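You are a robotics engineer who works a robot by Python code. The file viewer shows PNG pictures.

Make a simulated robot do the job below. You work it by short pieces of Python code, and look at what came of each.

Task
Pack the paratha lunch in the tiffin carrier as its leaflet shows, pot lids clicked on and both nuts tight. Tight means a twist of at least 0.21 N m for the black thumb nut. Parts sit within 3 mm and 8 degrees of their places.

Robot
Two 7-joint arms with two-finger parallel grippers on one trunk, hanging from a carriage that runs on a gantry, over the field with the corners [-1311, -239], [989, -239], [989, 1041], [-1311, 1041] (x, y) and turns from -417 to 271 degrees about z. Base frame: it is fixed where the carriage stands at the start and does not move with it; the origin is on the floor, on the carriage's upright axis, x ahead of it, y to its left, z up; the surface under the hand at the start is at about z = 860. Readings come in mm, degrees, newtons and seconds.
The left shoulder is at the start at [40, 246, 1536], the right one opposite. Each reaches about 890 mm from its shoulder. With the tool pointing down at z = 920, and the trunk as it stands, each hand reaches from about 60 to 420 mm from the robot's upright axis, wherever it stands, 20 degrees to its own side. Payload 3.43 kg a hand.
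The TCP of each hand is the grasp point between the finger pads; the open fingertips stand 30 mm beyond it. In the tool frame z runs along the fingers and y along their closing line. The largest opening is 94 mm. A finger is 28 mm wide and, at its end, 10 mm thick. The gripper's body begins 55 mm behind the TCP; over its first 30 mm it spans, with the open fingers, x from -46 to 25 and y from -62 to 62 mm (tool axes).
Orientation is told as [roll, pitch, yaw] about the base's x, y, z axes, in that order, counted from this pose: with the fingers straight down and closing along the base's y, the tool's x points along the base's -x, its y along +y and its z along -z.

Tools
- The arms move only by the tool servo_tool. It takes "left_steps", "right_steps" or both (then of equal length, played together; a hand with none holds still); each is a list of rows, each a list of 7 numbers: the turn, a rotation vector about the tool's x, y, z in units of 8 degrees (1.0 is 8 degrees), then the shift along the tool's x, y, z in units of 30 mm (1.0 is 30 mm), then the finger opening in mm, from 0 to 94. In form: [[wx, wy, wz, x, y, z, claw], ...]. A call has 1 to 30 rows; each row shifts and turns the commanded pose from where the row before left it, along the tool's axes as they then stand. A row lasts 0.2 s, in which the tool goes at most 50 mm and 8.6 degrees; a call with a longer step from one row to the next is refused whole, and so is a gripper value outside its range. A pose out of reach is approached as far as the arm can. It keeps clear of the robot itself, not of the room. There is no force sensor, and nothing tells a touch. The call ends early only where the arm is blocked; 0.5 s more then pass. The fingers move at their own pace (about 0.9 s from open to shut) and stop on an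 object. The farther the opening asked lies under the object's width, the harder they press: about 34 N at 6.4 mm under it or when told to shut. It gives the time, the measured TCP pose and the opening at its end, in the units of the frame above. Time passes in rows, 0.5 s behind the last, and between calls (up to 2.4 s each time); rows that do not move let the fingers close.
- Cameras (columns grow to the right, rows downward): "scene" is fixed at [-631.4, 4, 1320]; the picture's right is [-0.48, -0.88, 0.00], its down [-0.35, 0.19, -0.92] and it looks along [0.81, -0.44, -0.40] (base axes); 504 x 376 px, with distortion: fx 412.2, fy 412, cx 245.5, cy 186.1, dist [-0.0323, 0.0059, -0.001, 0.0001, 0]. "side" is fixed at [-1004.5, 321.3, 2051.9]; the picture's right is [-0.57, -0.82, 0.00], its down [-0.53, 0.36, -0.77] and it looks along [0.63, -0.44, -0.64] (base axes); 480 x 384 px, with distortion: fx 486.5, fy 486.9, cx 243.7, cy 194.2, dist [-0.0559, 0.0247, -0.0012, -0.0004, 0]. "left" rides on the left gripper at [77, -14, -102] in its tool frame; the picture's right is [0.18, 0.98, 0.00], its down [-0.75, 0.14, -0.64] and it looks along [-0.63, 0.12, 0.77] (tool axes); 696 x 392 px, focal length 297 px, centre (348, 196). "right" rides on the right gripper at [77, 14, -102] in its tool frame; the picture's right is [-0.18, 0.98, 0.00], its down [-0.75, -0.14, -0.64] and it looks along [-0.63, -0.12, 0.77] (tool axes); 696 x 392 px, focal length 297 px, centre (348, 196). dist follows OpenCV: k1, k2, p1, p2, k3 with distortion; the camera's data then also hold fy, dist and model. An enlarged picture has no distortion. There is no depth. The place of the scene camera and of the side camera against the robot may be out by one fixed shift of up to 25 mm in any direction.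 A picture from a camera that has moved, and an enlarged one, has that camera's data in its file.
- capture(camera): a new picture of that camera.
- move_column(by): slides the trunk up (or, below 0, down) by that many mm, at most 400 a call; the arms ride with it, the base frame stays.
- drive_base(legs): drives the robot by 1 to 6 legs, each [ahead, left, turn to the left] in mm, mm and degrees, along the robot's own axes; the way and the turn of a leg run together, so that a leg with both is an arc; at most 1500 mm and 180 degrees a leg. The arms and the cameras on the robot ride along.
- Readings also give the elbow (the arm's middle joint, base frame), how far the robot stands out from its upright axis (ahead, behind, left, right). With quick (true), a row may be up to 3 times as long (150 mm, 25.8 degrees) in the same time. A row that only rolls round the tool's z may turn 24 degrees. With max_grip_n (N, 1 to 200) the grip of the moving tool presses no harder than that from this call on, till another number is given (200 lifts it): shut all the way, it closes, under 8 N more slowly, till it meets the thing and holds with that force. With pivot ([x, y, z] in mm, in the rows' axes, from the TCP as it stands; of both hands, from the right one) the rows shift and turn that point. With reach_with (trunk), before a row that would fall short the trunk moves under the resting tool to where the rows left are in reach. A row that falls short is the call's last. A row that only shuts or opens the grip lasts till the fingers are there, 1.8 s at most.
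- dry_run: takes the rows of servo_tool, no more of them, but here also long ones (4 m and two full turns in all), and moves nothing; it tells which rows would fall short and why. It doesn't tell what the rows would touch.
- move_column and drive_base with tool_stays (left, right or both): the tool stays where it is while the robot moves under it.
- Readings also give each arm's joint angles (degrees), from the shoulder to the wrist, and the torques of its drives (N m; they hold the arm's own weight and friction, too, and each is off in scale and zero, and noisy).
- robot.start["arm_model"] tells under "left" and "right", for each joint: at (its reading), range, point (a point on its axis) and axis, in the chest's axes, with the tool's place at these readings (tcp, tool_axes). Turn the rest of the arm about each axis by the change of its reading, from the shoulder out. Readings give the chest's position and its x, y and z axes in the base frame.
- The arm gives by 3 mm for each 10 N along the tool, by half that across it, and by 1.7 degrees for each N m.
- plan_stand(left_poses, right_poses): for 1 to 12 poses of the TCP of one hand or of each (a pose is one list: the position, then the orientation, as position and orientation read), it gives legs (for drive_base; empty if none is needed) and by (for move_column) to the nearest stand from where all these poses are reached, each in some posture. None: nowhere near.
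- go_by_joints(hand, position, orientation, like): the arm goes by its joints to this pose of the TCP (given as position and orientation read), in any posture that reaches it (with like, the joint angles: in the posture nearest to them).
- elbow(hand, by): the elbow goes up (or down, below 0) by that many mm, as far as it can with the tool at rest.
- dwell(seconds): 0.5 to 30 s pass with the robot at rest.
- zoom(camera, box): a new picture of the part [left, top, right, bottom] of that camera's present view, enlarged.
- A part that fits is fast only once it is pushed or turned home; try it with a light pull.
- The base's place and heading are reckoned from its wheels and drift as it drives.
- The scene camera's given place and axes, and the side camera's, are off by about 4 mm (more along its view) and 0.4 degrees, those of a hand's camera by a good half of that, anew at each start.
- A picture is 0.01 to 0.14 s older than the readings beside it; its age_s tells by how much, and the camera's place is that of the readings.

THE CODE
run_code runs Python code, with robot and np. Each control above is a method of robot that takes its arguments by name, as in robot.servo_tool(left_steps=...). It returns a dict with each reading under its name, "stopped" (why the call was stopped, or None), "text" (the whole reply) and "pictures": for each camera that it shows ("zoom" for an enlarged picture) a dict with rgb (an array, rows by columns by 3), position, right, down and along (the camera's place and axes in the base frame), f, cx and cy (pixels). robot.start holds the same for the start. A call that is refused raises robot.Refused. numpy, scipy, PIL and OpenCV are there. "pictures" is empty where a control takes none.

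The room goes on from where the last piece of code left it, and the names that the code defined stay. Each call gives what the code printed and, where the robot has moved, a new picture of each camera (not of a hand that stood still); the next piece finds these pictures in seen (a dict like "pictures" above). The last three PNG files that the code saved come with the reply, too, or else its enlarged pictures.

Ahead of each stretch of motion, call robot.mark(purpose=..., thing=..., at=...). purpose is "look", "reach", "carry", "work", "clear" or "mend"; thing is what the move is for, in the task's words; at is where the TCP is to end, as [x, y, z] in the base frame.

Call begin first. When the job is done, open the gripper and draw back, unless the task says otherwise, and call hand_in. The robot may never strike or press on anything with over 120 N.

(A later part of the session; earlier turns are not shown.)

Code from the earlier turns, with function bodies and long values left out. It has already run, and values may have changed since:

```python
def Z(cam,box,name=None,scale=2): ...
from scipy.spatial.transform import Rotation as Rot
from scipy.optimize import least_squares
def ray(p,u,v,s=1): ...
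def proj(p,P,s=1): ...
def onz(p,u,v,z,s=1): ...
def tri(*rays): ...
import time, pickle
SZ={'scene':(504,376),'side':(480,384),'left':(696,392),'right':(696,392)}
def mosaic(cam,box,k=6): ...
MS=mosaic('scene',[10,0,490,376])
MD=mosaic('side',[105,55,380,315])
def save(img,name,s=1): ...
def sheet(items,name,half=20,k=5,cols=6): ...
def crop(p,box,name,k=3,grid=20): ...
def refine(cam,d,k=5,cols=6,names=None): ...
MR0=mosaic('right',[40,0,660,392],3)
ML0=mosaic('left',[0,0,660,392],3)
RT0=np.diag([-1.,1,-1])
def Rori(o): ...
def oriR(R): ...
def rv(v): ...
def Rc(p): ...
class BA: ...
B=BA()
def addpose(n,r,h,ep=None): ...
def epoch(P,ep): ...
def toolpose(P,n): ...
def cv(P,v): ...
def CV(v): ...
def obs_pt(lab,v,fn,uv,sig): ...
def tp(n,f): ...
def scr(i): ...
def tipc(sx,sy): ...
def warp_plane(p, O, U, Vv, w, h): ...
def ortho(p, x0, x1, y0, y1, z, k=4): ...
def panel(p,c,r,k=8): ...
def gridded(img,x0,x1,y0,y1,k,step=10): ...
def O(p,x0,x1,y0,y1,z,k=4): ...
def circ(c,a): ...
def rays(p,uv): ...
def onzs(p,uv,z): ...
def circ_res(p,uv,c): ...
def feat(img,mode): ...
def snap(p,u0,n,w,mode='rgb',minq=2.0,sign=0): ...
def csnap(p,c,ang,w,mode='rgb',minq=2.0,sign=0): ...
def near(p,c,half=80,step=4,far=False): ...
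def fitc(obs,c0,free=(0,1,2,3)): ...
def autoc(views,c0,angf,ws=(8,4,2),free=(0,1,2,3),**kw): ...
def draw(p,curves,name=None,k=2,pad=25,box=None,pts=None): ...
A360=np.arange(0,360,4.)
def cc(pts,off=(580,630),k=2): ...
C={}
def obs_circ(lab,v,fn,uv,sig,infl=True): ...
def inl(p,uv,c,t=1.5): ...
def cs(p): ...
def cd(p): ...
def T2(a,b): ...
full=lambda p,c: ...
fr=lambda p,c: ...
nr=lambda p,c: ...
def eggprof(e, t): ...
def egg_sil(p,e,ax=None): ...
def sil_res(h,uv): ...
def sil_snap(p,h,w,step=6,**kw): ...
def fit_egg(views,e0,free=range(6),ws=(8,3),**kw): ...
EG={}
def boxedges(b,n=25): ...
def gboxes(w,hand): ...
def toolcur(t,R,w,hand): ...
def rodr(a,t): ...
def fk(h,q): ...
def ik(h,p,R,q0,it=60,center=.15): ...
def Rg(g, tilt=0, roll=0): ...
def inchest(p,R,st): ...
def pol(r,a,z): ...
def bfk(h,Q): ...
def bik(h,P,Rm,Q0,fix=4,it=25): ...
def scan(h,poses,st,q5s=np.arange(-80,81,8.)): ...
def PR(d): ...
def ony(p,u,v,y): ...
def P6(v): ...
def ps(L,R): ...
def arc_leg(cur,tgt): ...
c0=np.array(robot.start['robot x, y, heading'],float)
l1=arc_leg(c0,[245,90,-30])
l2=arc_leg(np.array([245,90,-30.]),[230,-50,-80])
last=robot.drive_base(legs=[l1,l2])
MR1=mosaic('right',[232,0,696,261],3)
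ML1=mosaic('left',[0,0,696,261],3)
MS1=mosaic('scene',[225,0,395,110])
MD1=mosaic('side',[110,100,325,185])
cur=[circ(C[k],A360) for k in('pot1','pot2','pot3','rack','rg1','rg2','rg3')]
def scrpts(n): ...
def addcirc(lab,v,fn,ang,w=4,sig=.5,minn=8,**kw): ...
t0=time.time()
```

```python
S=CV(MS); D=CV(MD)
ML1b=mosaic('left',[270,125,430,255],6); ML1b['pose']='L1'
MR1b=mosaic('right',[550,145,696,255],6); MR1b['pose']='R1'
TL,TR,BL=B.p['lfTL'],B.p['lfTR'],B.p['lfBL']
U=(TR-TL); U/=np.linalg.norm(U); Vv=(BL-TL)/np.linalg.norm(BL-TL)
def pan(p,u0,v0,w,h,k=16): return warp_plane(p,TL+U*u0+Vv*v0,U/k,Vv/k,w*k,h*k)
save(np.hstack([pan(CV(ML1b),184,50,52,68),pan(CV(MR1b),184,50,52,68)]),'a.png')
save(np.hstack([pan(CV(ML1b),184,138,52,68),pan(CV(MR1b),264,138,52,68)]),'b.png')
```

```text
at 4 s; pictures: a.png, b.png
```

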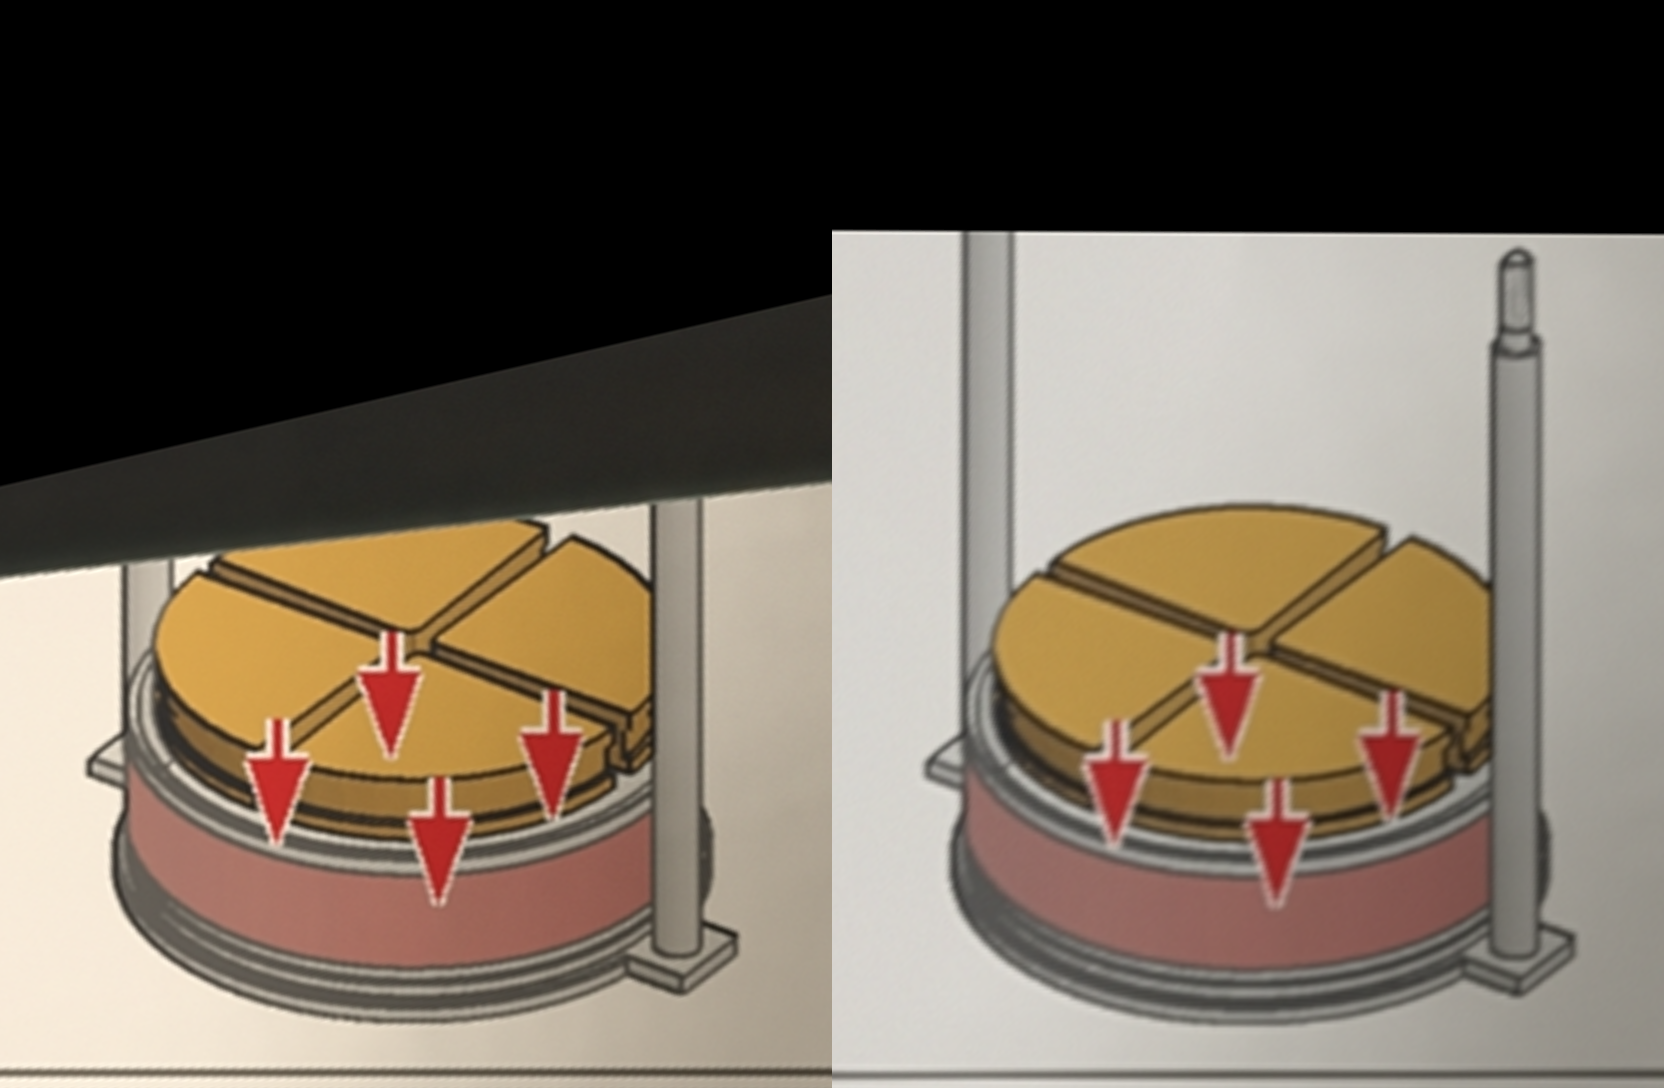

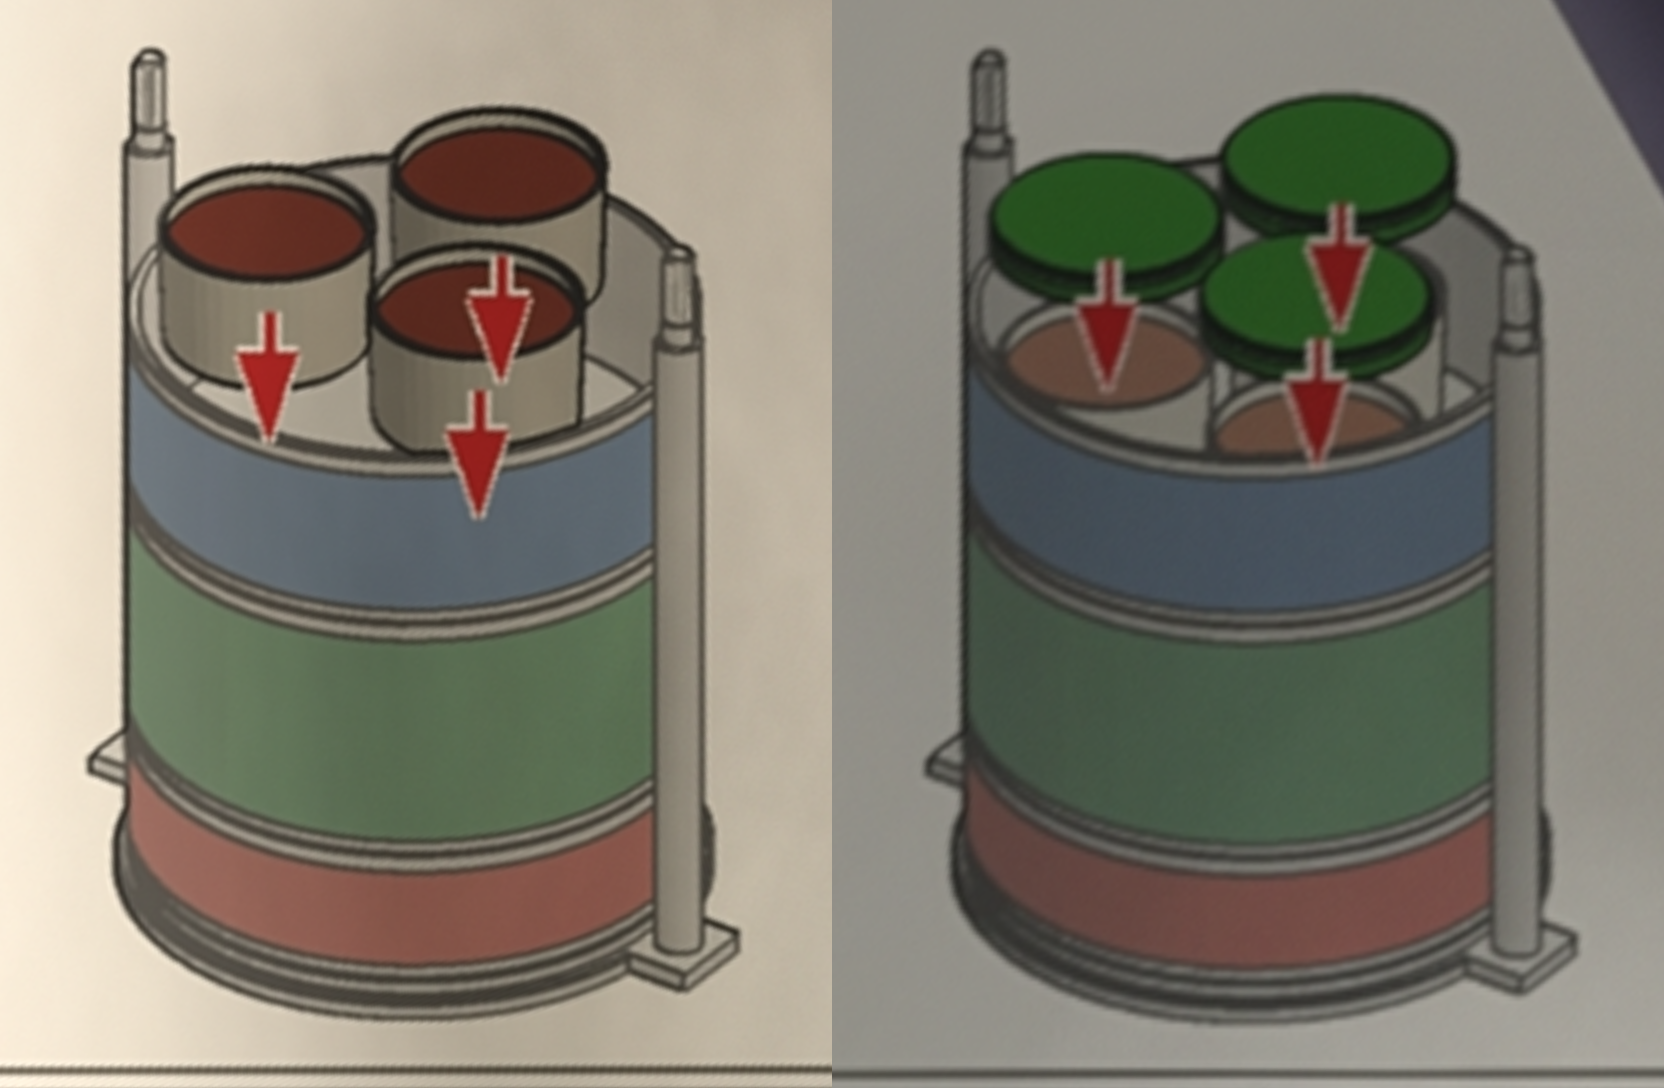

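```python
EP='E1'
def w2r(p,R): Re,te=epoch(B.p,EP); return Re.T@(np.array(p,float)-te),Re.T@R
def r2w(p,R): Re,te=epoch(B.p,EP); return Re@np.array(p,float)+te,Re@R
def meas(h,r=None): r=r or last; return r2w(r[h+'_position'],Rori(r[h+'_orientation']))
def R2g(R,gref):
    a=Rot.from_matrix(R@RT0.T).as_euler('ZYX',degrees=True); g=a[0]+180; g+=360*np.round((gref-g)/360); return [g,a[1],-a[2]]
ST={}
for h,w in(('left',94),('right',94)):
    p,R=meas(h); ST[h]=np.array([*p,*R2g(R,100),w])
print(ST, np.abs(Rg(*R2g(Rg(30,12,7),0))-Rg(30,12,7)).max())
def path(h,wps,L=2.0,wmax=8.0,X0=None):
    X=[np.array(ST[h] if X0 is None else X0,float)]; T=[0]
    for w in wps:
        x=X[-1].copy()
        if 'p' in w: x[:3]=w['p']
        if 'd' in w: x[:3]+=w['d']
        if 'z' in w: x[2]=w['z']
        for i,k in((3,'g'),(4,'t'),(5,'r'),(6,'w')):
            if k in w: x[i]=w[k]
        d=x-X[-1]; ang=np.hypot(d[3],np.hypot(d[4],d[5]))
        T.append(T[-1]+max(np.linalg.norm(d[:3])/w.get('v',45),ang/w.get('a',wmax),abs(d[6])/20*w.get('ws',1),w.get('n',0),1e-3)); X.append(x)
    X=np.array(X); T=np.array(T); n=int(np.ceil(T[-1]+L-0.05)); T=T*(n-L)/T[-1] if n-L>T[-1] else T
    s=np.linspace(-L,0,21); out=[X[0]]
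    for k in range(1,n+1): out.append(np.array([np.interp(k+s,T,X[:,i]).mean() for i in range(7)]))
    out[-1]=X[-1]; return np.array(out)
def torows(Xs):
    P=[w2r(x[:3],Rg(*x[3:6])) for x in Xs]; rows=[]
    for (p0,R0),(p1,R1),x in zip(P,P[1:],Xs[1:]):
        rows.append([*map(float,np.degrees(Rot.from_matrix(R0.T@R1).as_rotvec())/8),*map(float,R0.T@(p1-p0)/30),float(np.clip(x[6],0,94))])
    return rows
# clearance model
def boxpts(b,s=4):
    ax=[np.linspace(a,c,max(2,int(np.ceil((c-a)/s))+1)) for a,c in b]; G=np.stack(np.meshgrid(*ax,indexing='ij'),-1).reshape(-1,3)
    m=np.zeros(len(G),bool)
    for i in range(3): m|=(G[:,i]==b[i][0])|(G[:,i]==b[i][1])
    return G[m]
def cylpts(r,z0,z1,c=(0,0),s=4):
    a=np.linspace(0,2*np.pi,int(2*np.pi*r/s)+4,endpoint=False); z=np.linspace(z0,z1,max(2,int((z1-z0)/s)+1))
    return np.array([[c[0]+r*np.cos(t),c[1]+r*np.sin(t),k] for t in a for k in z])
FING={'tip':boxpts(((-14,14),(0,10),(0,30)),2.5),'fin':np.vstack([boxpts(((-14,14),(0,14),(-44,0)),3.5),boxpts(((-15,15),(3,15.5),(-66,-44)),4)])}
def fixedpts(h):
    sy=1 if h=='right' else -1
    Rcam=np.array([[-.18*sy,.98,0],[-.75,-.14*sy,-.64],[-.63,-.12*sy,.77]]).T
    cam=np.array([77,14*sy,-102])+boxpts(((-14,14),(-14,14),(-26,4)))@Rcam.T
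    t=np.linspace(0,1,15)[:,None,None]; br=((1-t)*np.array([28,5*sy,-135])+t*np.array([80,15*sy,-114])+boxpts(((-6,6),(-7,7),(-7,7)),7)[None]).reshape(-1,3)
    return {'body':boxpts(((-25,25),(-46,46),(-106,-55))),'plug':boxpts(((-46,-25),(-14,14),(-125,-72))),'wrist':np.vstack([cylpts(33,-165,-106),cylpts(48,-240,-160,s=8)]),'cam':np.vstack([cam,br])}
FIX={h:fixedpts(h) for h in('left','right')}
def gpts(h,w):
    d=dict(FIX[h])
    for k,P in FING.items(): Q=P+[0,w/2,0]; d[k]=np.vstack([Q,Q*[1,-1,1]])
    return d
def sd_cyl(c,r0,r1,z0,z1):
    c=np.array(c[:2],float)
    def f(P):
        r=np.linalg.norm(P[:,:2]-c,axis=1); a=np.maximum(r-r1,r0-r) if r0>0 else r-r1; b=np.maximum(P[:,2]-z1,z0-P[:,2])
        return np.where((a>0)|(b>0),np.hypot(np.maximum(a,0),np.maximum(b,0)),np.maximum(a,b))
    return f
def sd_box(c,half,R=np.eye(3)):
    def f(P):
        q=np.abs((P-c)@R)-half; return np.linalg.norm(np.maximum(q,0),axis=1)+np.minimum(q.max(1),0)
    return f
def sd_egg(e): return lambda P:(np.linalg.norm((P-[e[0],e[1],e[2]+28.5])/[22.2,22.2,29.5],axis=1)-1)*22
def sd_un(*fs): return lambda P:np.min([f(P) for f in fs],0)
def sd_wedge(c,b,z0): # c: middle, b: azimuth apex->arc
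    u=np.array([np.cos(np.radians(b)),np.sin(np.radians(b))]); n=np.array([-u[1],u[0]])
    def f(P):
        q=P[:,:2]-c[:2]; a=q@u+35.5; t=np.abs(q@n); return np.max([np.hypot(a,t)-65.8,(t-a)*.7071+3.5,P[:,2]-z0-16],0)
    return f
ZT=866.8
FC=(B.p['rodN'][:2]+B.p['rodF'][:2])/2; dd=B.p['rodF']-B.p['rodN']; TH=np.degrees(np.arctan2(dd[1],dd[0])); print(FC,TH,np.linalg.norm(dd))
ENV={}
def setrods():
    for k,a in(('rodF',0),('rodN',180)): ENV[k]=sd_un(sd_cyl(pol(81.7,a,0),0,6,860,1045),sd_cyl(pol(81.7,a,0),0,4,860,1070.5))
    ENV['base']=sd_un(sd_cyl(FC,70,73,860,869),sd_cyl(FC,0,76,850,864))
setrods()
def sd_tin(c,z0,H): return sd_un(sd_cyl(c,70,73,z0+5,z0+H),sd_cyl(c,0,68,z0,z0+7))
TH_={'red':42.2,'green':74.1,'blue':54.1}
for n in TH_: ENV[n]=sd_tin(B.p[n],ZT,TH_[n])
ENV['cover']=sd_un(sd_cyl(B.p['knob'],0,73,866,876),sd_cyl(B.p['knob'],0,15,866,892))
ENV['table']=lambda P:np.where(P[:,1]<-200,P[:,2]-859,99)
ENV['trays']=sd_un(sd_box(np.array([-74,-381,862.8]),np.array([167,166,4])),sd_box(np.array([572,-380,862.8]),np.array([168,166,4])))
ENV['wall']=lambda P:P[:,1]+745
ENV['leaflet']=sd_un(sd_box((B.p['lfTL']+B.p['lfBR'])/2,np.array([211,151,3]),np.stack([U,Vv,np.cross(U,Vv)],1)),sd_box(np.array([249,-720,990]),np.array([211,20,135])))
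ENV['rack']=sd_un(sd_cyl(B.p['post'],0,67.6,866,878.5),sd_cyl(B.p['post'],0,6,866,926))
for n in('pot1','pot2','pot3'): ENV[n]=sd_cyl(B.p[n],0,27.5,866,902)
for n in('lid1','lid2','lid3'): ENV[n]=sd_cyl(C[n],0,29.5,866,877)
for n in EG: ENV[n]=sd_egg(EG[n])
for n in('nut1','nut2'): ENV[n]=sd_cyl(B.p[n],0,15,866,882)
hm=(B.p['hole1']+B.p['hole2'])/2
ENV['handle']=sd_un(sd_box(np.array([hm[0],hm[1],870]),np.array([95,12,3.5])),sd_box(np.array([hm[0],hm[1],893]),np.array([47,5,22])))
for i,x in enumerate((47,-33,-113,-193)): ENV['par%d'%(i+1)]=sd_wedge(np.array([x,-306.5]),180,ZT)
def clear(h,Xs,held=None,skip=(),thr=12,wfix=None,sub=3):
    best={}
    for a,b in zip(Xs,Xs[1:]):
        for s in np.arange(1,sub+1)/sub:
            x=a+(b-a)*s; R=Rg(*x[3:6]); d=gpts(h,x[6] if wfix is None else wfix)
            if held is not None: d['held']=held
            ks=list(d); ix=np.cumsum([0]+[len(d[k]) for k in ks]); P=x[:3]+np.vstack([d[k] for k in ks])@R.T
            for n,f in ENV.items():
                if n in skip or f(x[None,:3])[0]>270: continue
                v=f(P)
                for k,i,j in zip(ks,ix,ix[1:]):
                    m=v[i:j].min()
                    if m<thr and m<best.get((k,n),(99,))[0]: best[(k,n)]=(m,x[2])
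    print('rows',len(Xs)-1,'clear:',', '.join('%s-%s %.1f@%.0f'%(k,n,m,z) for (k,n),(m,z) in sorted(best.items(),key=lambda t:t[1][0])))
def dry(h,Xs):
    rows=torows(Xs)
    if len(rows)>30: rows=torows(Xs[np.round(np.linspace(0,len(Xs)-1,31)).astype(int)])
    r=robot.dry_run(**{h+'_steps':rows}); print(r['text']); return r
def tinpt(c,a,z,r=70.8): return np.array([c[0]+r*np.cos(np.radians(a)),c[1]+r*np.sin(np.radians(a)),z])
gp=tinpt(B.p['red'],90,909+8)
X=path('left',[dict(p=gp+[-60,-50,190],g=25,w=50),dict(p=gp+[0,0,70],g=0,w=30,v=35)],L=3)
clear('left',X); r=dry('left',X); print(r.keys())
```

```text
{'left': array([ 236.75, -510.01, 1143.5 ,   99.99,    0.  ,   -0.  ,   94.  ]), 'right': array([-150.32, -442.86, 1208.5 ,   99.89,    0.  ,   -0.1 ,   94.  ])} 6.661338147750939e-16
[ 265.56 -315.72] -6.07329032433071 163.23350629827434
rows 17 clear: 
left hand would fall short: row 3, 4, 5, 6, 7, 8, 9, 10, 11 (row 3: the arm would meet the robot's body; short by 17.0 mm and 4.0 degrees; another posture of the arm reaches the last pose; with reach_with the robot looks for a place from which the rows are in reach)
dict_keys(['stopped', 'text', 'left hand would fall short', 'pictures'])
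at 4 s; pictures: scene, side
```

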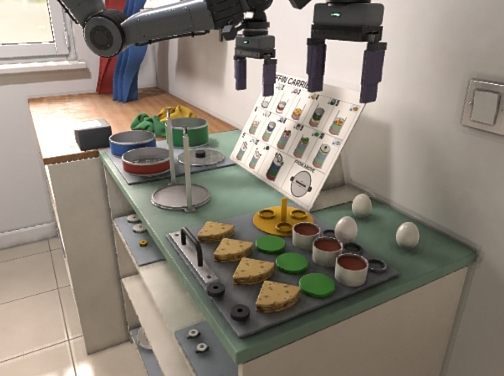

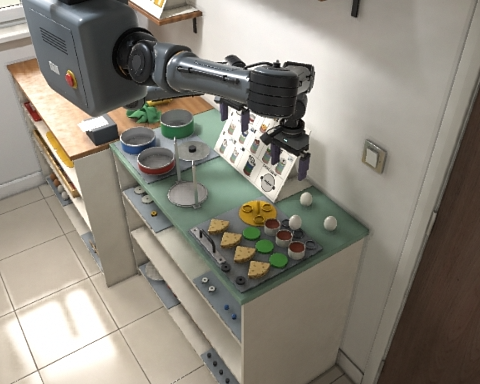

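```python
for wps in ([dict(p=[450,-450,1040],g=100,w=80),dict(p=gp+[0,0,70],g=0,w=30,v=35)],
            [dict(p=[450,-450,1010],g=100,w=80),dict(p=gp+[0,0,55],g=0,w=30,v=35)],
            [dict(p=[450,-450,1010],g=100,w=80),dict(p=gp+[0,0,55],g=0,w=30,v=35),dict(p=gp),dict(d=[0,0,30]),dict(p=pol(70.8,90,960)+[120,100,0]),dict(p=pol(170,90,960),g=TH),dict(p=pol(70.8,90,940)),dict(z=915)],
            [dict(p=[450,-450,1010],g=100,w=80),dict(p=gp+[0,0,55],g=0,w=30,v=35),dict(p=gp),dict(d=[0,0,210]),dict(p=pol(70.8,90,1135),g=TH),dict(z=915)],
            [dict(p=[450,-450,1040],g=130,w=80),dict(p=gp+[0,0,70],g=180,w=30,v=35),dict(p=gp),dict(d=[0,0,210]),dict(p=pol(70.8,90,1135),g=180+TH),dict(z=915)]):
    X=path('left',wps,L=3); print(len(X)); dry('left',X)
```

```text
22
every row is in reach
23
every row is in reach
33
every row is in reach
38
every row is in reach
32
every row is in reach
at 4 s; pictures: scene, side
```

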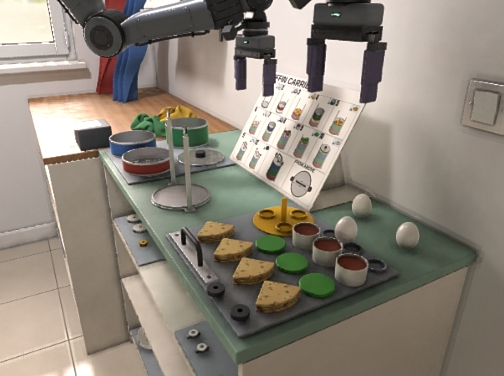

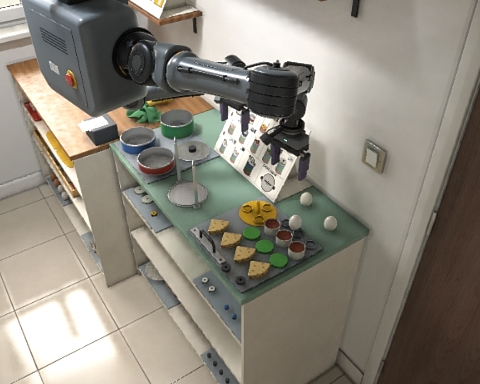

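```python
LOG=[]
def status(h):
    p,R=meas(h); x=ST[h]; e=np.degrees(Rot.from_matrix(R@Rg(*x[3:6]).T).as_rotvec())
    print(h,'t',last['time_s'],'at',p,'err',p-x[:3],'rot err',e,'w',last[h+'_width'],'q',np.round(last[h+'_joint angles']),'elbow',np.round(last[h+'_elbow']),'chest',last['chest position'][2],'stopped',last['stopped'])
def run(h,Xs,**kw):
    global last
    rows=torows(Xs); n=len(rows); k=int(np.ceil(n/30)); cuts=kw.pop('cuts',None) or [int(round(n*i/k)) for i in range(k+1)]
    for a,b in zip(cuts,cuts[1:]):
        last=robot.servo_tool(**{h+'_steps':rows[a:b]},**kw); ST[h]=Xs[b].copy(); LOG.append((h,ST[h].copy(),{k:v for k,v in last.items() if k!='pictures'}))
        p,R=meas(h)
        if last['stopped'] or np.linalg.norm(p-ST[h][:3])>12:
            print('!!!',last['text'][:1500]); status(h); return False
    status(h); return True
def mark(purpose,thing,p): robot.mark(purpose=purpose,thing=thing,at=[float(round(v,1)) for v in w2r(np.array(p[:3]),np.eye(3))[0]])
def okdry(h,Xs):
    rows=torows(Xs)
    if len(rows)>30: rows=torows(Xs[np.round(np.linspace(0,len(Xs)-1,31)).astype(int)])
    t=robot.dry_run(**{h+'_steps':rows})['text']
    if 'every row is in reach' not in t: print(t)
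    return 'every row is in reach' in t
X=path('left',[dict(p=[440,-440,1050],g=85,w=70),dict(p=gp+[0,0,60],g=0,w=30,v=35)],L=3.5)
clear('left',X,thr=50)
if okdry('left',X):
    mark('reach','red tin',gp); run('left',X)
```

```text
rows 20 clear: tip-red 40.0@977
left t 8.8 at [ 487.6  -226.09  976.  ] err [-0.41  0.6  -1.  ] rot err [-0.1   0.   -0.11] w 35.0 q [-31.   6.   1. 116. -49. -82. -49.] elbow [ 492.  108. 1235.] chest 1535.9 stopped None
at 9 s; pictures: scene, left, side
```

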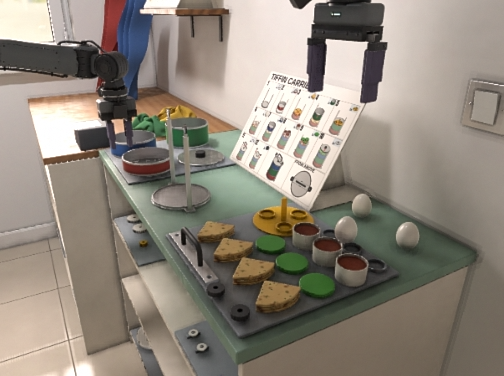

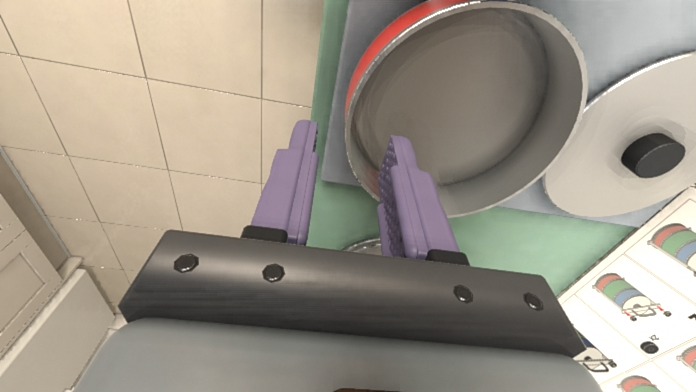

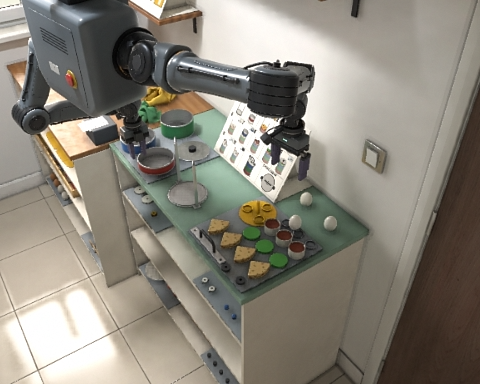

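```python
NP=[1]
def hview(h,box=None,k=2):
    n='%s%d'%(h[0].upper(),NP[0]+1); NP[0]+=1
    v=mosaic(h,box or [0,0,696,392],k); r=robot.capture(camera=h)
    rr=r if h+'_position' in r else last
    addpose(n,rr,h,EP); B.pri['e_'+n]=(np.zeros(6),np.array([.06,.06,.06,.6,.6,.6])); v['pose']=n; return v
r=robot.capture(camera='left'); print(r['text']); 
v=hview('left',[300,0,696,230],3); p=CV(v); ML2=v
c0=np.array([*B.p['red'][:2],909,70])
ci,e,_=autoc([p],c0,lambda p,c:near(p,c,80),ws=(6,3,2),free=(0,1)); print('inner near',ci,e)
co,e,_=autoc([p],c0+[0,0,0,3],fr,ws=(6,3,2),free=(0,1)); print('outer far',co,e)
cf,e,_=autoc([p],[*co[:2],874,70],fr,ws=(10,4,2),free=(2,)); print('floor',cf,e)
draw(p,[circ(c0,A360),circ(c0+[0,0,0,3],A360),circ(cf,A360),circ([*B.p['knob'],15.1],A360),circ([*B.p['red'],73.2],A360)],'a.png',k=1.4)
```

```text
taken
inner near [ 488.47 -297.39  909.     70.  ] 1.1
outer far [ 489.03 -295.55  909.     73.  ] 0.24
floor [ 489.03 -295.55  872.61   70.  ] 0.47
at 9 s; pictures: a.png
```

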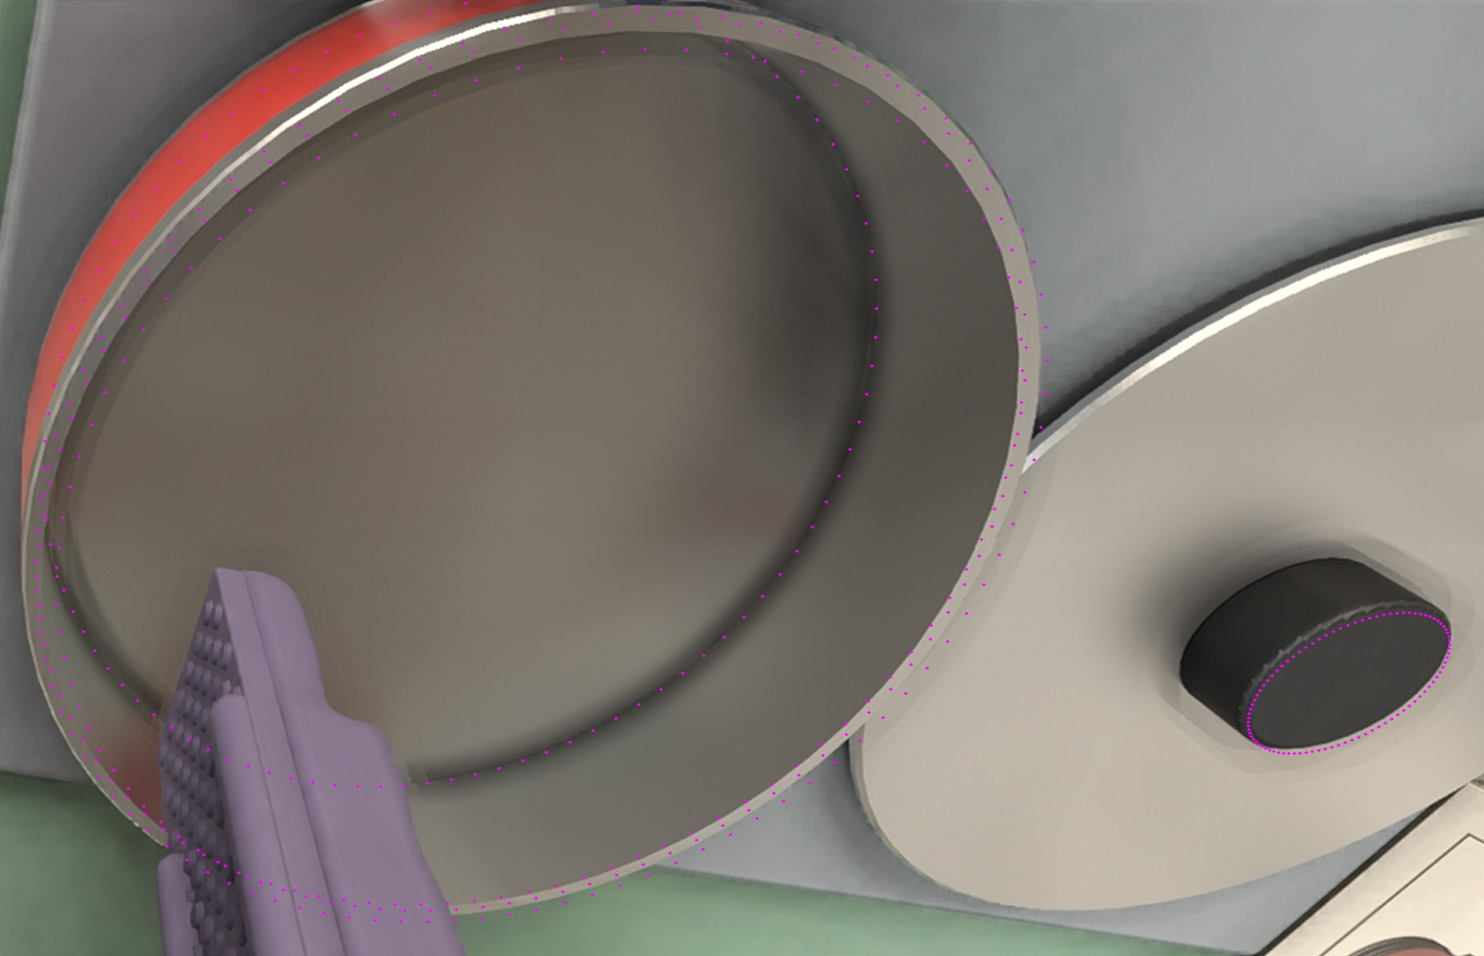

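```python
c=np.array([489,-295.6,908.3,73])
co,e,ob=autoc([p],c,fr,ws=(4,2),free=(0,1),sign=-1); print(co,e)
ci,e,ob2=autoc([p],co-[0,0,0,3],lambda p,c:A360,ws=(5,3,2),free=(0,1,2,3),sign=1); print(ci,e)
co2,e,ob=autoc([p],ci+[0,0,0,3],lambda p,c:np.r_[np.arange(-60,-20,3),np.arange(110,150,3),np.arange(185,225,3)],ws=(3,2),free=(3,)); print(co2,e)
B.add('rim',[4.5,70],[2,1])
obs_circ('redrimL2',ML2,lambda P:[*P['red'][:2],P['red'][2]+P['rim'][0],P['rim'][1]],inl(p,ob2[0][1],ci,.8),.5)
print(addcirc('knobL2',ML2,lambda P:[*P['knob'],P['knobr'][0]],fr,w=8,sign=1))
print(addcirc('coverL2',ML2,lambda P:[*P['knob'][:2],*P['coverzr']],fr,w=8,sig=1))
print(addcirc('redbtL2',ML2,lambda P:[*P['red'],P['Rt'][0]],lambda p,c:np.arange(10,85,2.),w=14,mode='chroma',minq=6))
for v_ in(MR0,ML0,MD,MS): print(addcirc('redrim'+v_['cam'],v_,lambda P:[*P['red'][:2],P['red'][2]+P['rim'][0],P['rim'][1]],full,w=3,sign=1,sig=.8))
print(B.solve()); B.report(1.2)
def show(*ks):
    for k in ks: print(k,B.p[k],B.sd.get(k))
show('E1','left','e_L0','e_L1','e_L2','red','rim','rodN','rodF','ztray','coverzr')
zz=Z('scene',[85,60,169,160],'b.png')
p=CV(ML2); draw(p,[circ([*B.p['red'][:2],B.p['red'][2]+B.p['rim'][0],B.p['rim'][1]],A360),circ([*B.p['knob'],15.1],A360),circ([*B.p['red'],73.2],A360)],'a.png',k=1.2)
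```

```text
[ 488.72 -296.26  908.3    73.  ] 0.24
[ -451.29 -1370.94 -1168.18   928.03] 0.22
[ -451.29 -1370.94 -1168.18   928.23] 0.24
(37, array([1.1, 1.5]))
(23, array([1.1, 1.3]))
(24, array([1.2, 2.6]))
(70, array([0.5, 0.4]))
(59, array([ 0.3, -0.5]))
(88, array([ 0.9, -0.4]))
(77, array([ 2.2, -0.5]))
85.67444495798915
lfBLscene 2 1.25 | tL 2 1.38 | 
E1 [ 0.64 -3.07 -0.13] [0.74 0.64 0.06]
left [ 0.12  0.17 -0.21 -3.35 -2.42 -1.75] [0.05 0.05 0.06 0.13 0.37 0.53]
e_L0 [-0.08 -0.06 -0.05  0.2  -0.08  0.79] [0.04 0.05 0.05 0.5  0.48 0.32]
e_L1 [ 0.09 -0.09  0.07  0.71  0.76 -0.29] [0.05 0.04 0.05 0.46 0.41 0.3 ]
e_L2 [ 0.    0.02  0.   -0.45 -0.93 -0.93] [0.05 0.05 0.05 0.52 0.49 0.38]
red [ 488.27 -297.34  903.9 ] [0.56 0.49 0.66]
rim [ 5.29 70.11] [0.14 0.1 ]
rodN [ 183.99 -307.27 1070.28] [0.96 0.62 0.67]
rodF [ 346.67 -324.43 1070.26] [0.59 0.48 0.65]
ztray [866.42] [1.08]
coverzr [875.99  72.5 ] [0.71 0.2 ]
at 9 s; pictures: b.png, a.png
```

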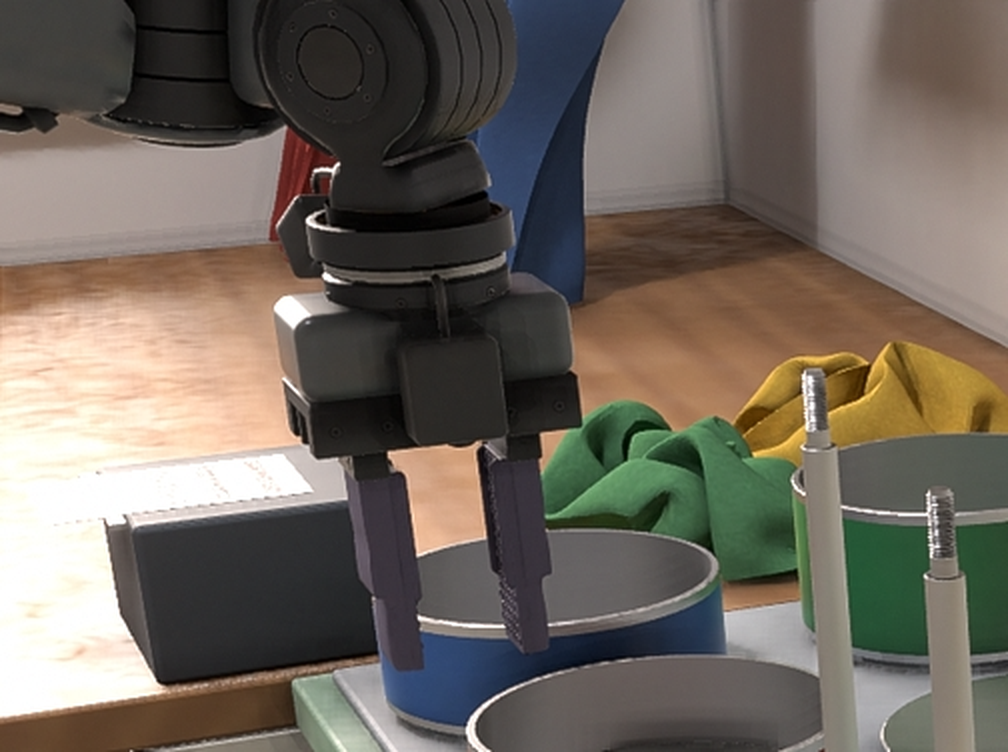

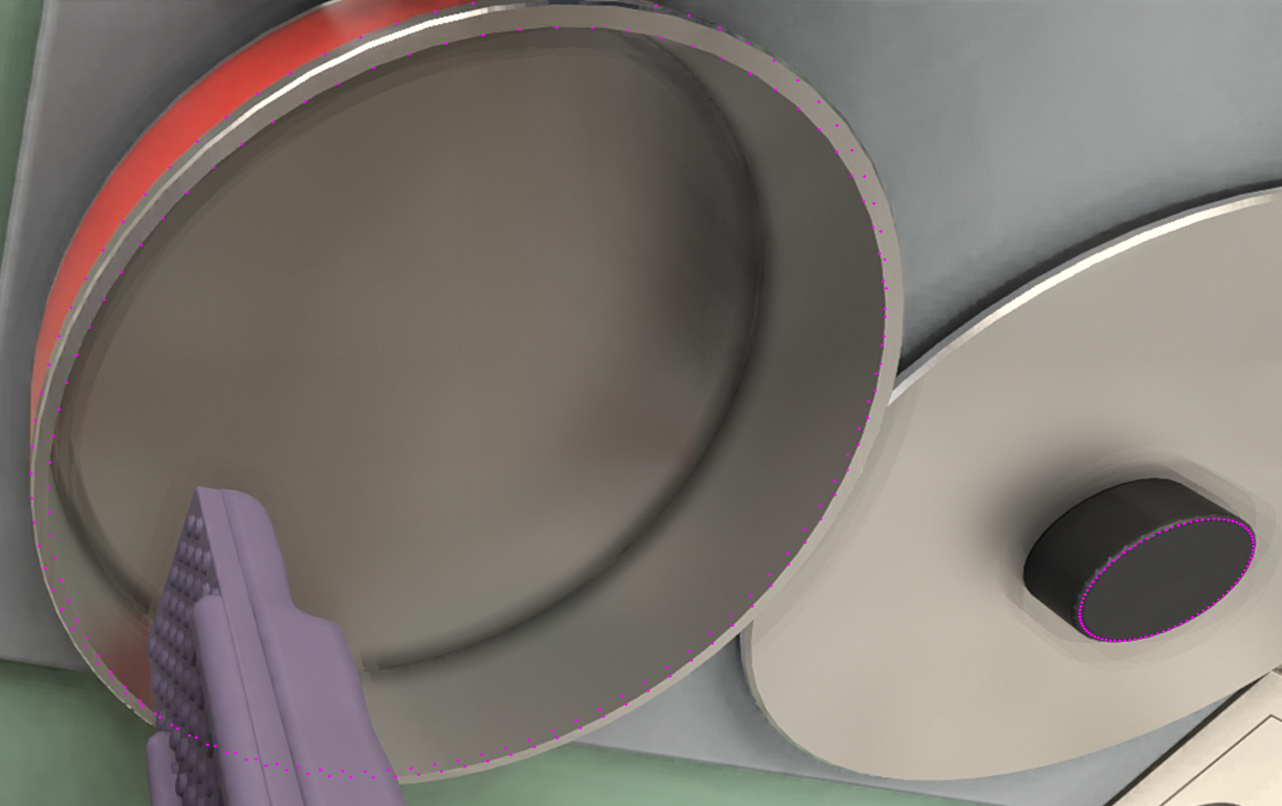

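```python
B.res=[r for r in B.res if r[0] not in('redrimscene','redrimside')]
B.solve(); show('E1','e_L2','red','rim')
def sync(h,v):
    t,R=toolpose(B.p,v['pose']); ST[h][:3]=t; ST[h][3:6]=R2g(R,ST[h][3]); print('sync',ST[h])
sync('left',ML2)
FIX['left']['plug']=FIX['right']['plug']=np.vstack([boxpts(((-46,-25),(-16,16),(-94,-57))),boxpts(((-40,-30),(-3,3),(-115,-94)))])
FC=(B.p['rodN'][:2]+B.p['rodF'][:2])/2; dd=B.p['rodF']-B.p['rodN']; TH=np.degrees(np.arctan2(dd[1],dd[0])); setrods()
gp=tinpt(B.p['red'],90,908.8+8)
X=path('left',[dict(p=gp,g=0,t=0,r=0,w=20,v=25)],L=2)
X=np.vstack([X,np.r_[X[-1][:6],0]])
clear('left',X[:-1],thr=20)
mark('reach','red tin',gp); ok=run('left',X)
def tinheld(H,dz=8): return np.vstack([cylpts(73.2,dz,dz+H-5,(0,70.8),3),cylpts(68.5,dz+H-5,dz+H,(0,70.8),3)])
Xc=path('left',[dict(d=[0,0,25],v=20),dict(p=[405,-160,950],g=-2),dict(p=pol(160,90,945)+[25,0,0],g=TH),dict(p=pol(70.8+35,90,935),v=30)],L=3)
clear('left',Xc,tinheld(42.2),skip=('red',),thr=25,wfix=4); print(okdry('left',Xc))
```

```text
E1 [ 0.67 -3.1  -0.13] [0.74 0.64 0.06]
e_L2 [ 0.01  0.02  0.   -0.44 -0.92 -0.9 ] [0.05 0.05 0.05 0.52 0.49 0.38]
red [ 488.29 -297.38  903.86] [0.56 0.49 0.66]
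rim [ 5.33 70.13] [0.19 0.1 ]
sync [ 486.4  -228.36  975.1    -0.13   -0.02   -0.09   30.  ]
rows 5 clear: tip-red 7.4@917, fin-red 10.8@917
left t 10.9 at [ 488.85 -225.34  918.8 ] err [0.56 1.24 2.  ] rot err [-0.   -0.4  -0.03] w 3.7 q [-27.  20. -12. 106. -36. -71. -45.] elbow [ 566.   93. 1236.] chest 1535.9 stopped None
rows 11 clear: held-trays 1.0@918, held-table 8.8@918, held-rodF 9.7@935, held-rodN 9.7@935, held-base 15.8@935, held-blue 19.6@918, held-cover 20.2@918, tip-trays 21.2@918
True
at 11 s; pictures: scene, left, side
```

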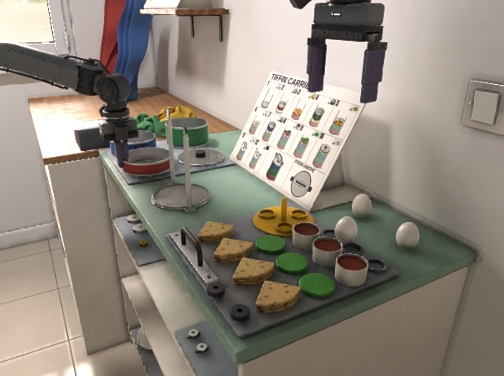

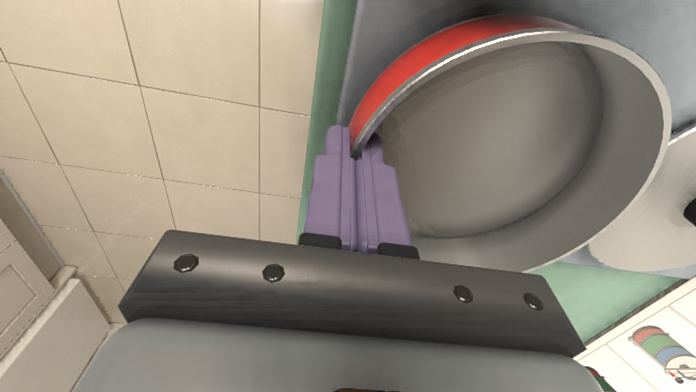

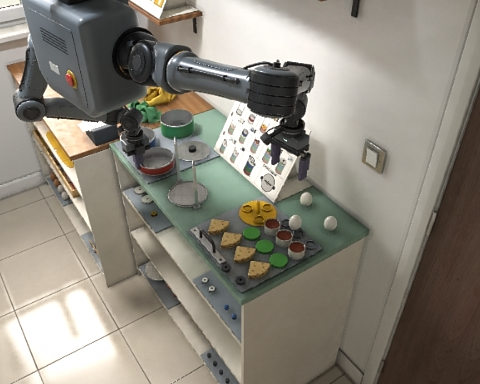

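```python
def toolview(v):
    # the view in the tool's frame, flipped so that z is up: (x, -y, -z) of the tool
    p=dict(CV(v)); t,R=toolpose(B.p,v['pose']); M=np.diag([1.,-1,-1])@R.T
    p['position']=M@(p['position']-t)
    for k in('right','down','along'): p[k]=M@p[k]
    return p
def tilted(p,c,a):
    q=dict(p); R=rv([a[0],a[1],0]).T; c=np.array(c[:3])
    q['position']=R@(p['position']-c)+c
    for k in('right','down','along'): q[k]=R@p[k]
    return q
def fit_tin(p,c0,H,ws=(14,7,3,2),tilt=True):
    # x: centre of the rim, tilt; curves: band top, band bottom (near side), rim inner (far side)
    x=np.r_[c0,0,0].astype(float)
    cs=[(-5.2,73.2,lambda q,c:near(q,c,42,2),dict(mode='chroma',minq=5)),(-H+9.8,73.2,lambda q,c:near(q,c,42,2),dict(mode='chroma',minq=5)),(0,70.1,lambda q,c:near(q,c,125,3,far=True),dict(minq=1.5))]
    for it,w in enumerate(ws):
        q=tilted(p,x[:3],x[3:]); ob=[]
        for j,(dz,r,af,kw) in enumerate(cs):
            c=[x[0],x[1],x[2]+dz,r]; ob.append(csnap(q,c,af(q,c),w if j<2 else min(w,4),**kw))
        def f(y):
            q=tilted(p,y[:3],y[3:]); return np.concatenate([circ_res(q,uv,[y[0],y[1],y[2]+dz,r])*(1 if j<2 or it>0 else .1) for j,(uv,(dz,r,_,_)) in enumerate(zip(ob,cs)) if len(uv)]+[y[3:]/(2 if tilt and it>0 else .01)])
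        x=least_squares(f,x,loss='cauchy',f_scale=1).x
    q=tilted(p,x[:3],x[3:]); print('tin',x,'n',[len(o) for o in ob],'res',np.round(np.median(np.abs(f(x))),2))
    return x,q,[circ([x[0],x[1],x[2]+dz,r],A360) for dz,r,_,_ in cs]
v=hview('left',[330,0,696,280],2); tv=toolview(v)
x,q,cur=fit_tin(tv,[0,-70.8,-9],42.2); draw(q,cur,'a.png',k=2)
```

```text
tin [  0.47 -67.86  -9.45   0.15   0.31] n [38, 40, 55] res 0.25
at 11 s; pictures: a.png
```

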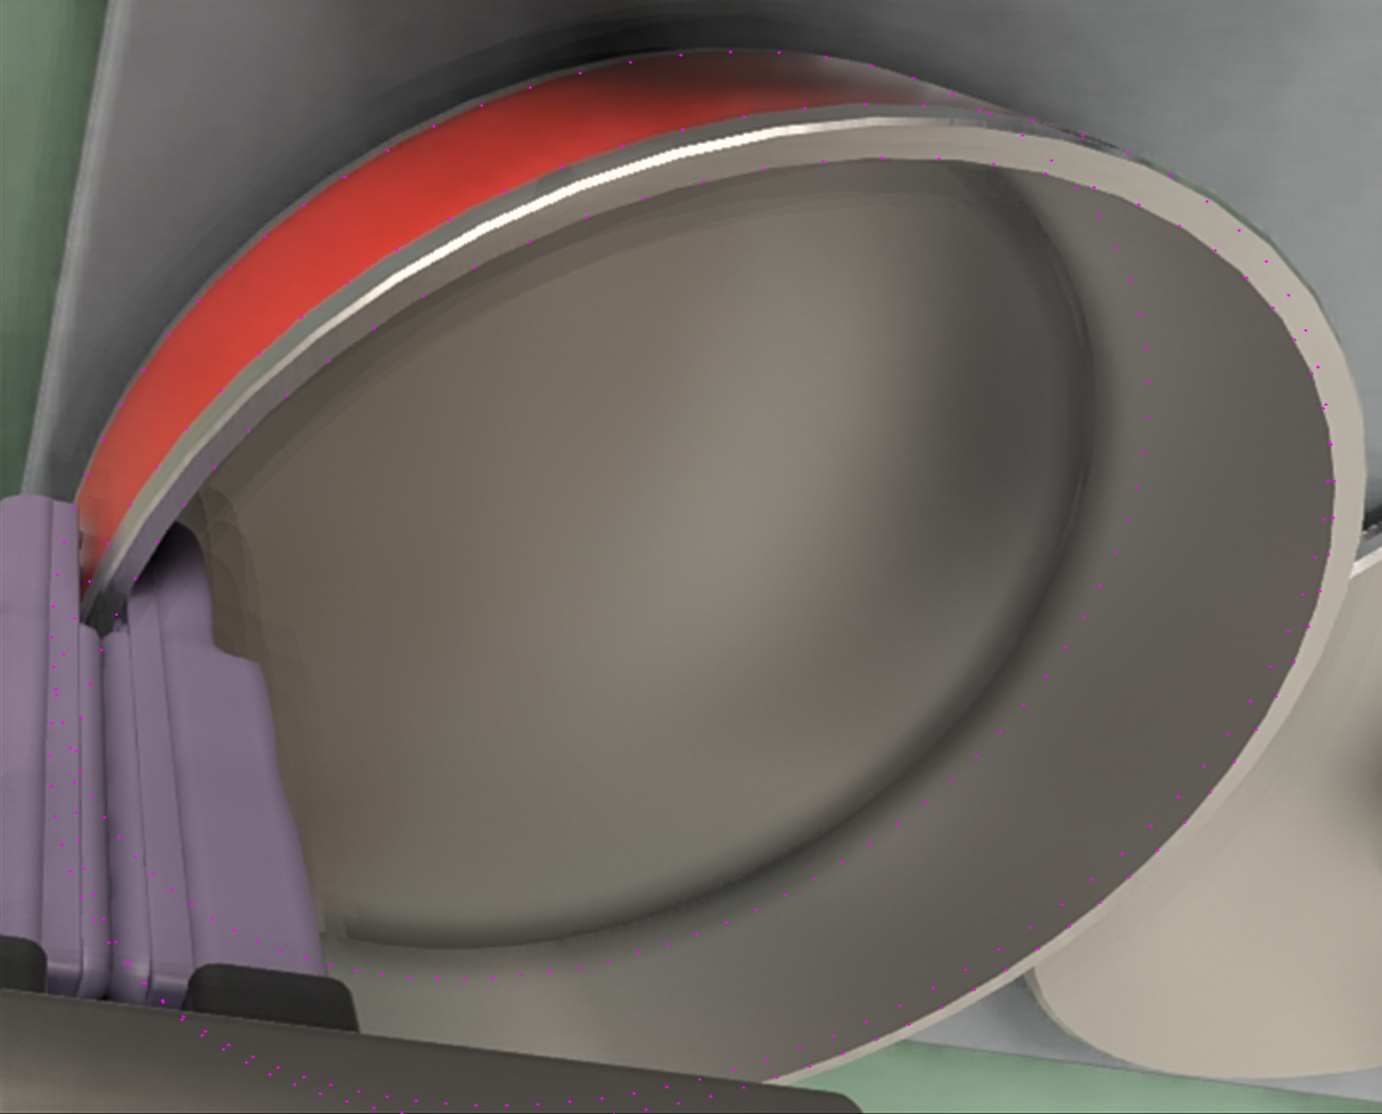

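```python
v2=hview('left',[290,110,440,270],3); tv2=toolview(v2)
def fcur(w,y0=0):
    out=[]
    for s in(1,-1):
        out.append(boxedges(((-14,14),tuple(sorted((y0+s*w/2,y0+s*(w/2+10)))),(0,30)),20)*[1,-1,-1])
        out.append(boxedges(((-15,15),tuple(sorted((y0+s*(w/2+4.5),y0+s*(w/2+16)))),(-55,-44)),15)*[1,-1,-1])
    return out
H_,W_=tv2['rgb'].shape[:2]; draw(tv2,fcur(3.7),'a.png',k=2,box=[0,0,W_,H_])
def sview(cam,P,half=60,k=6):
    base=dict(robot.start['pictures'][cam],cam=cam); uv=proj(CV(base),P); W,H=SZ[cam]
    l,t=uv.min(0)-half/6; r,b=uv.max(0)+half/6
    cx,cy=(l+r)/2,(t+b)/2; hw=max((r-l)/2,W/k/2); hh=max((b-t)/2,H/k/2)
    return mosaic(cam,[max(0,cx-hw),max(0,cy-hh),min(W,cx+hw),min(H,cy+hh)],k)
cr=np.array([*B.p['red'],73.2]); sv=sview('scene',np.vstack([circ(cr,A360),[gp+[0,0,100]]])); dv=sview('side',np.vstack([circ(cr,A360),[gp+[0,0,100]]]))
c,e,_=autoc([CV(sv),CV(dv)],cr,lambda p,c:near(p,c,60),ws=(8,4,2),mode='chroma',free=(0,1,2)); print(c-cr,e)
t,R=meas('left'); draw(CV(sv),toolcur(t,R,3.7,'left')[:2]+toolcur(t,R,3.7,'left')[3:5]+toolcur(t,R,3.7,'left')[6:7]+[circ(cr,A360)],'b.png',k=3)
```

```text
[-0.17  2.89  0.52  0.  ] 0.01
at 11 s; pictures: a.png, b.png
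```

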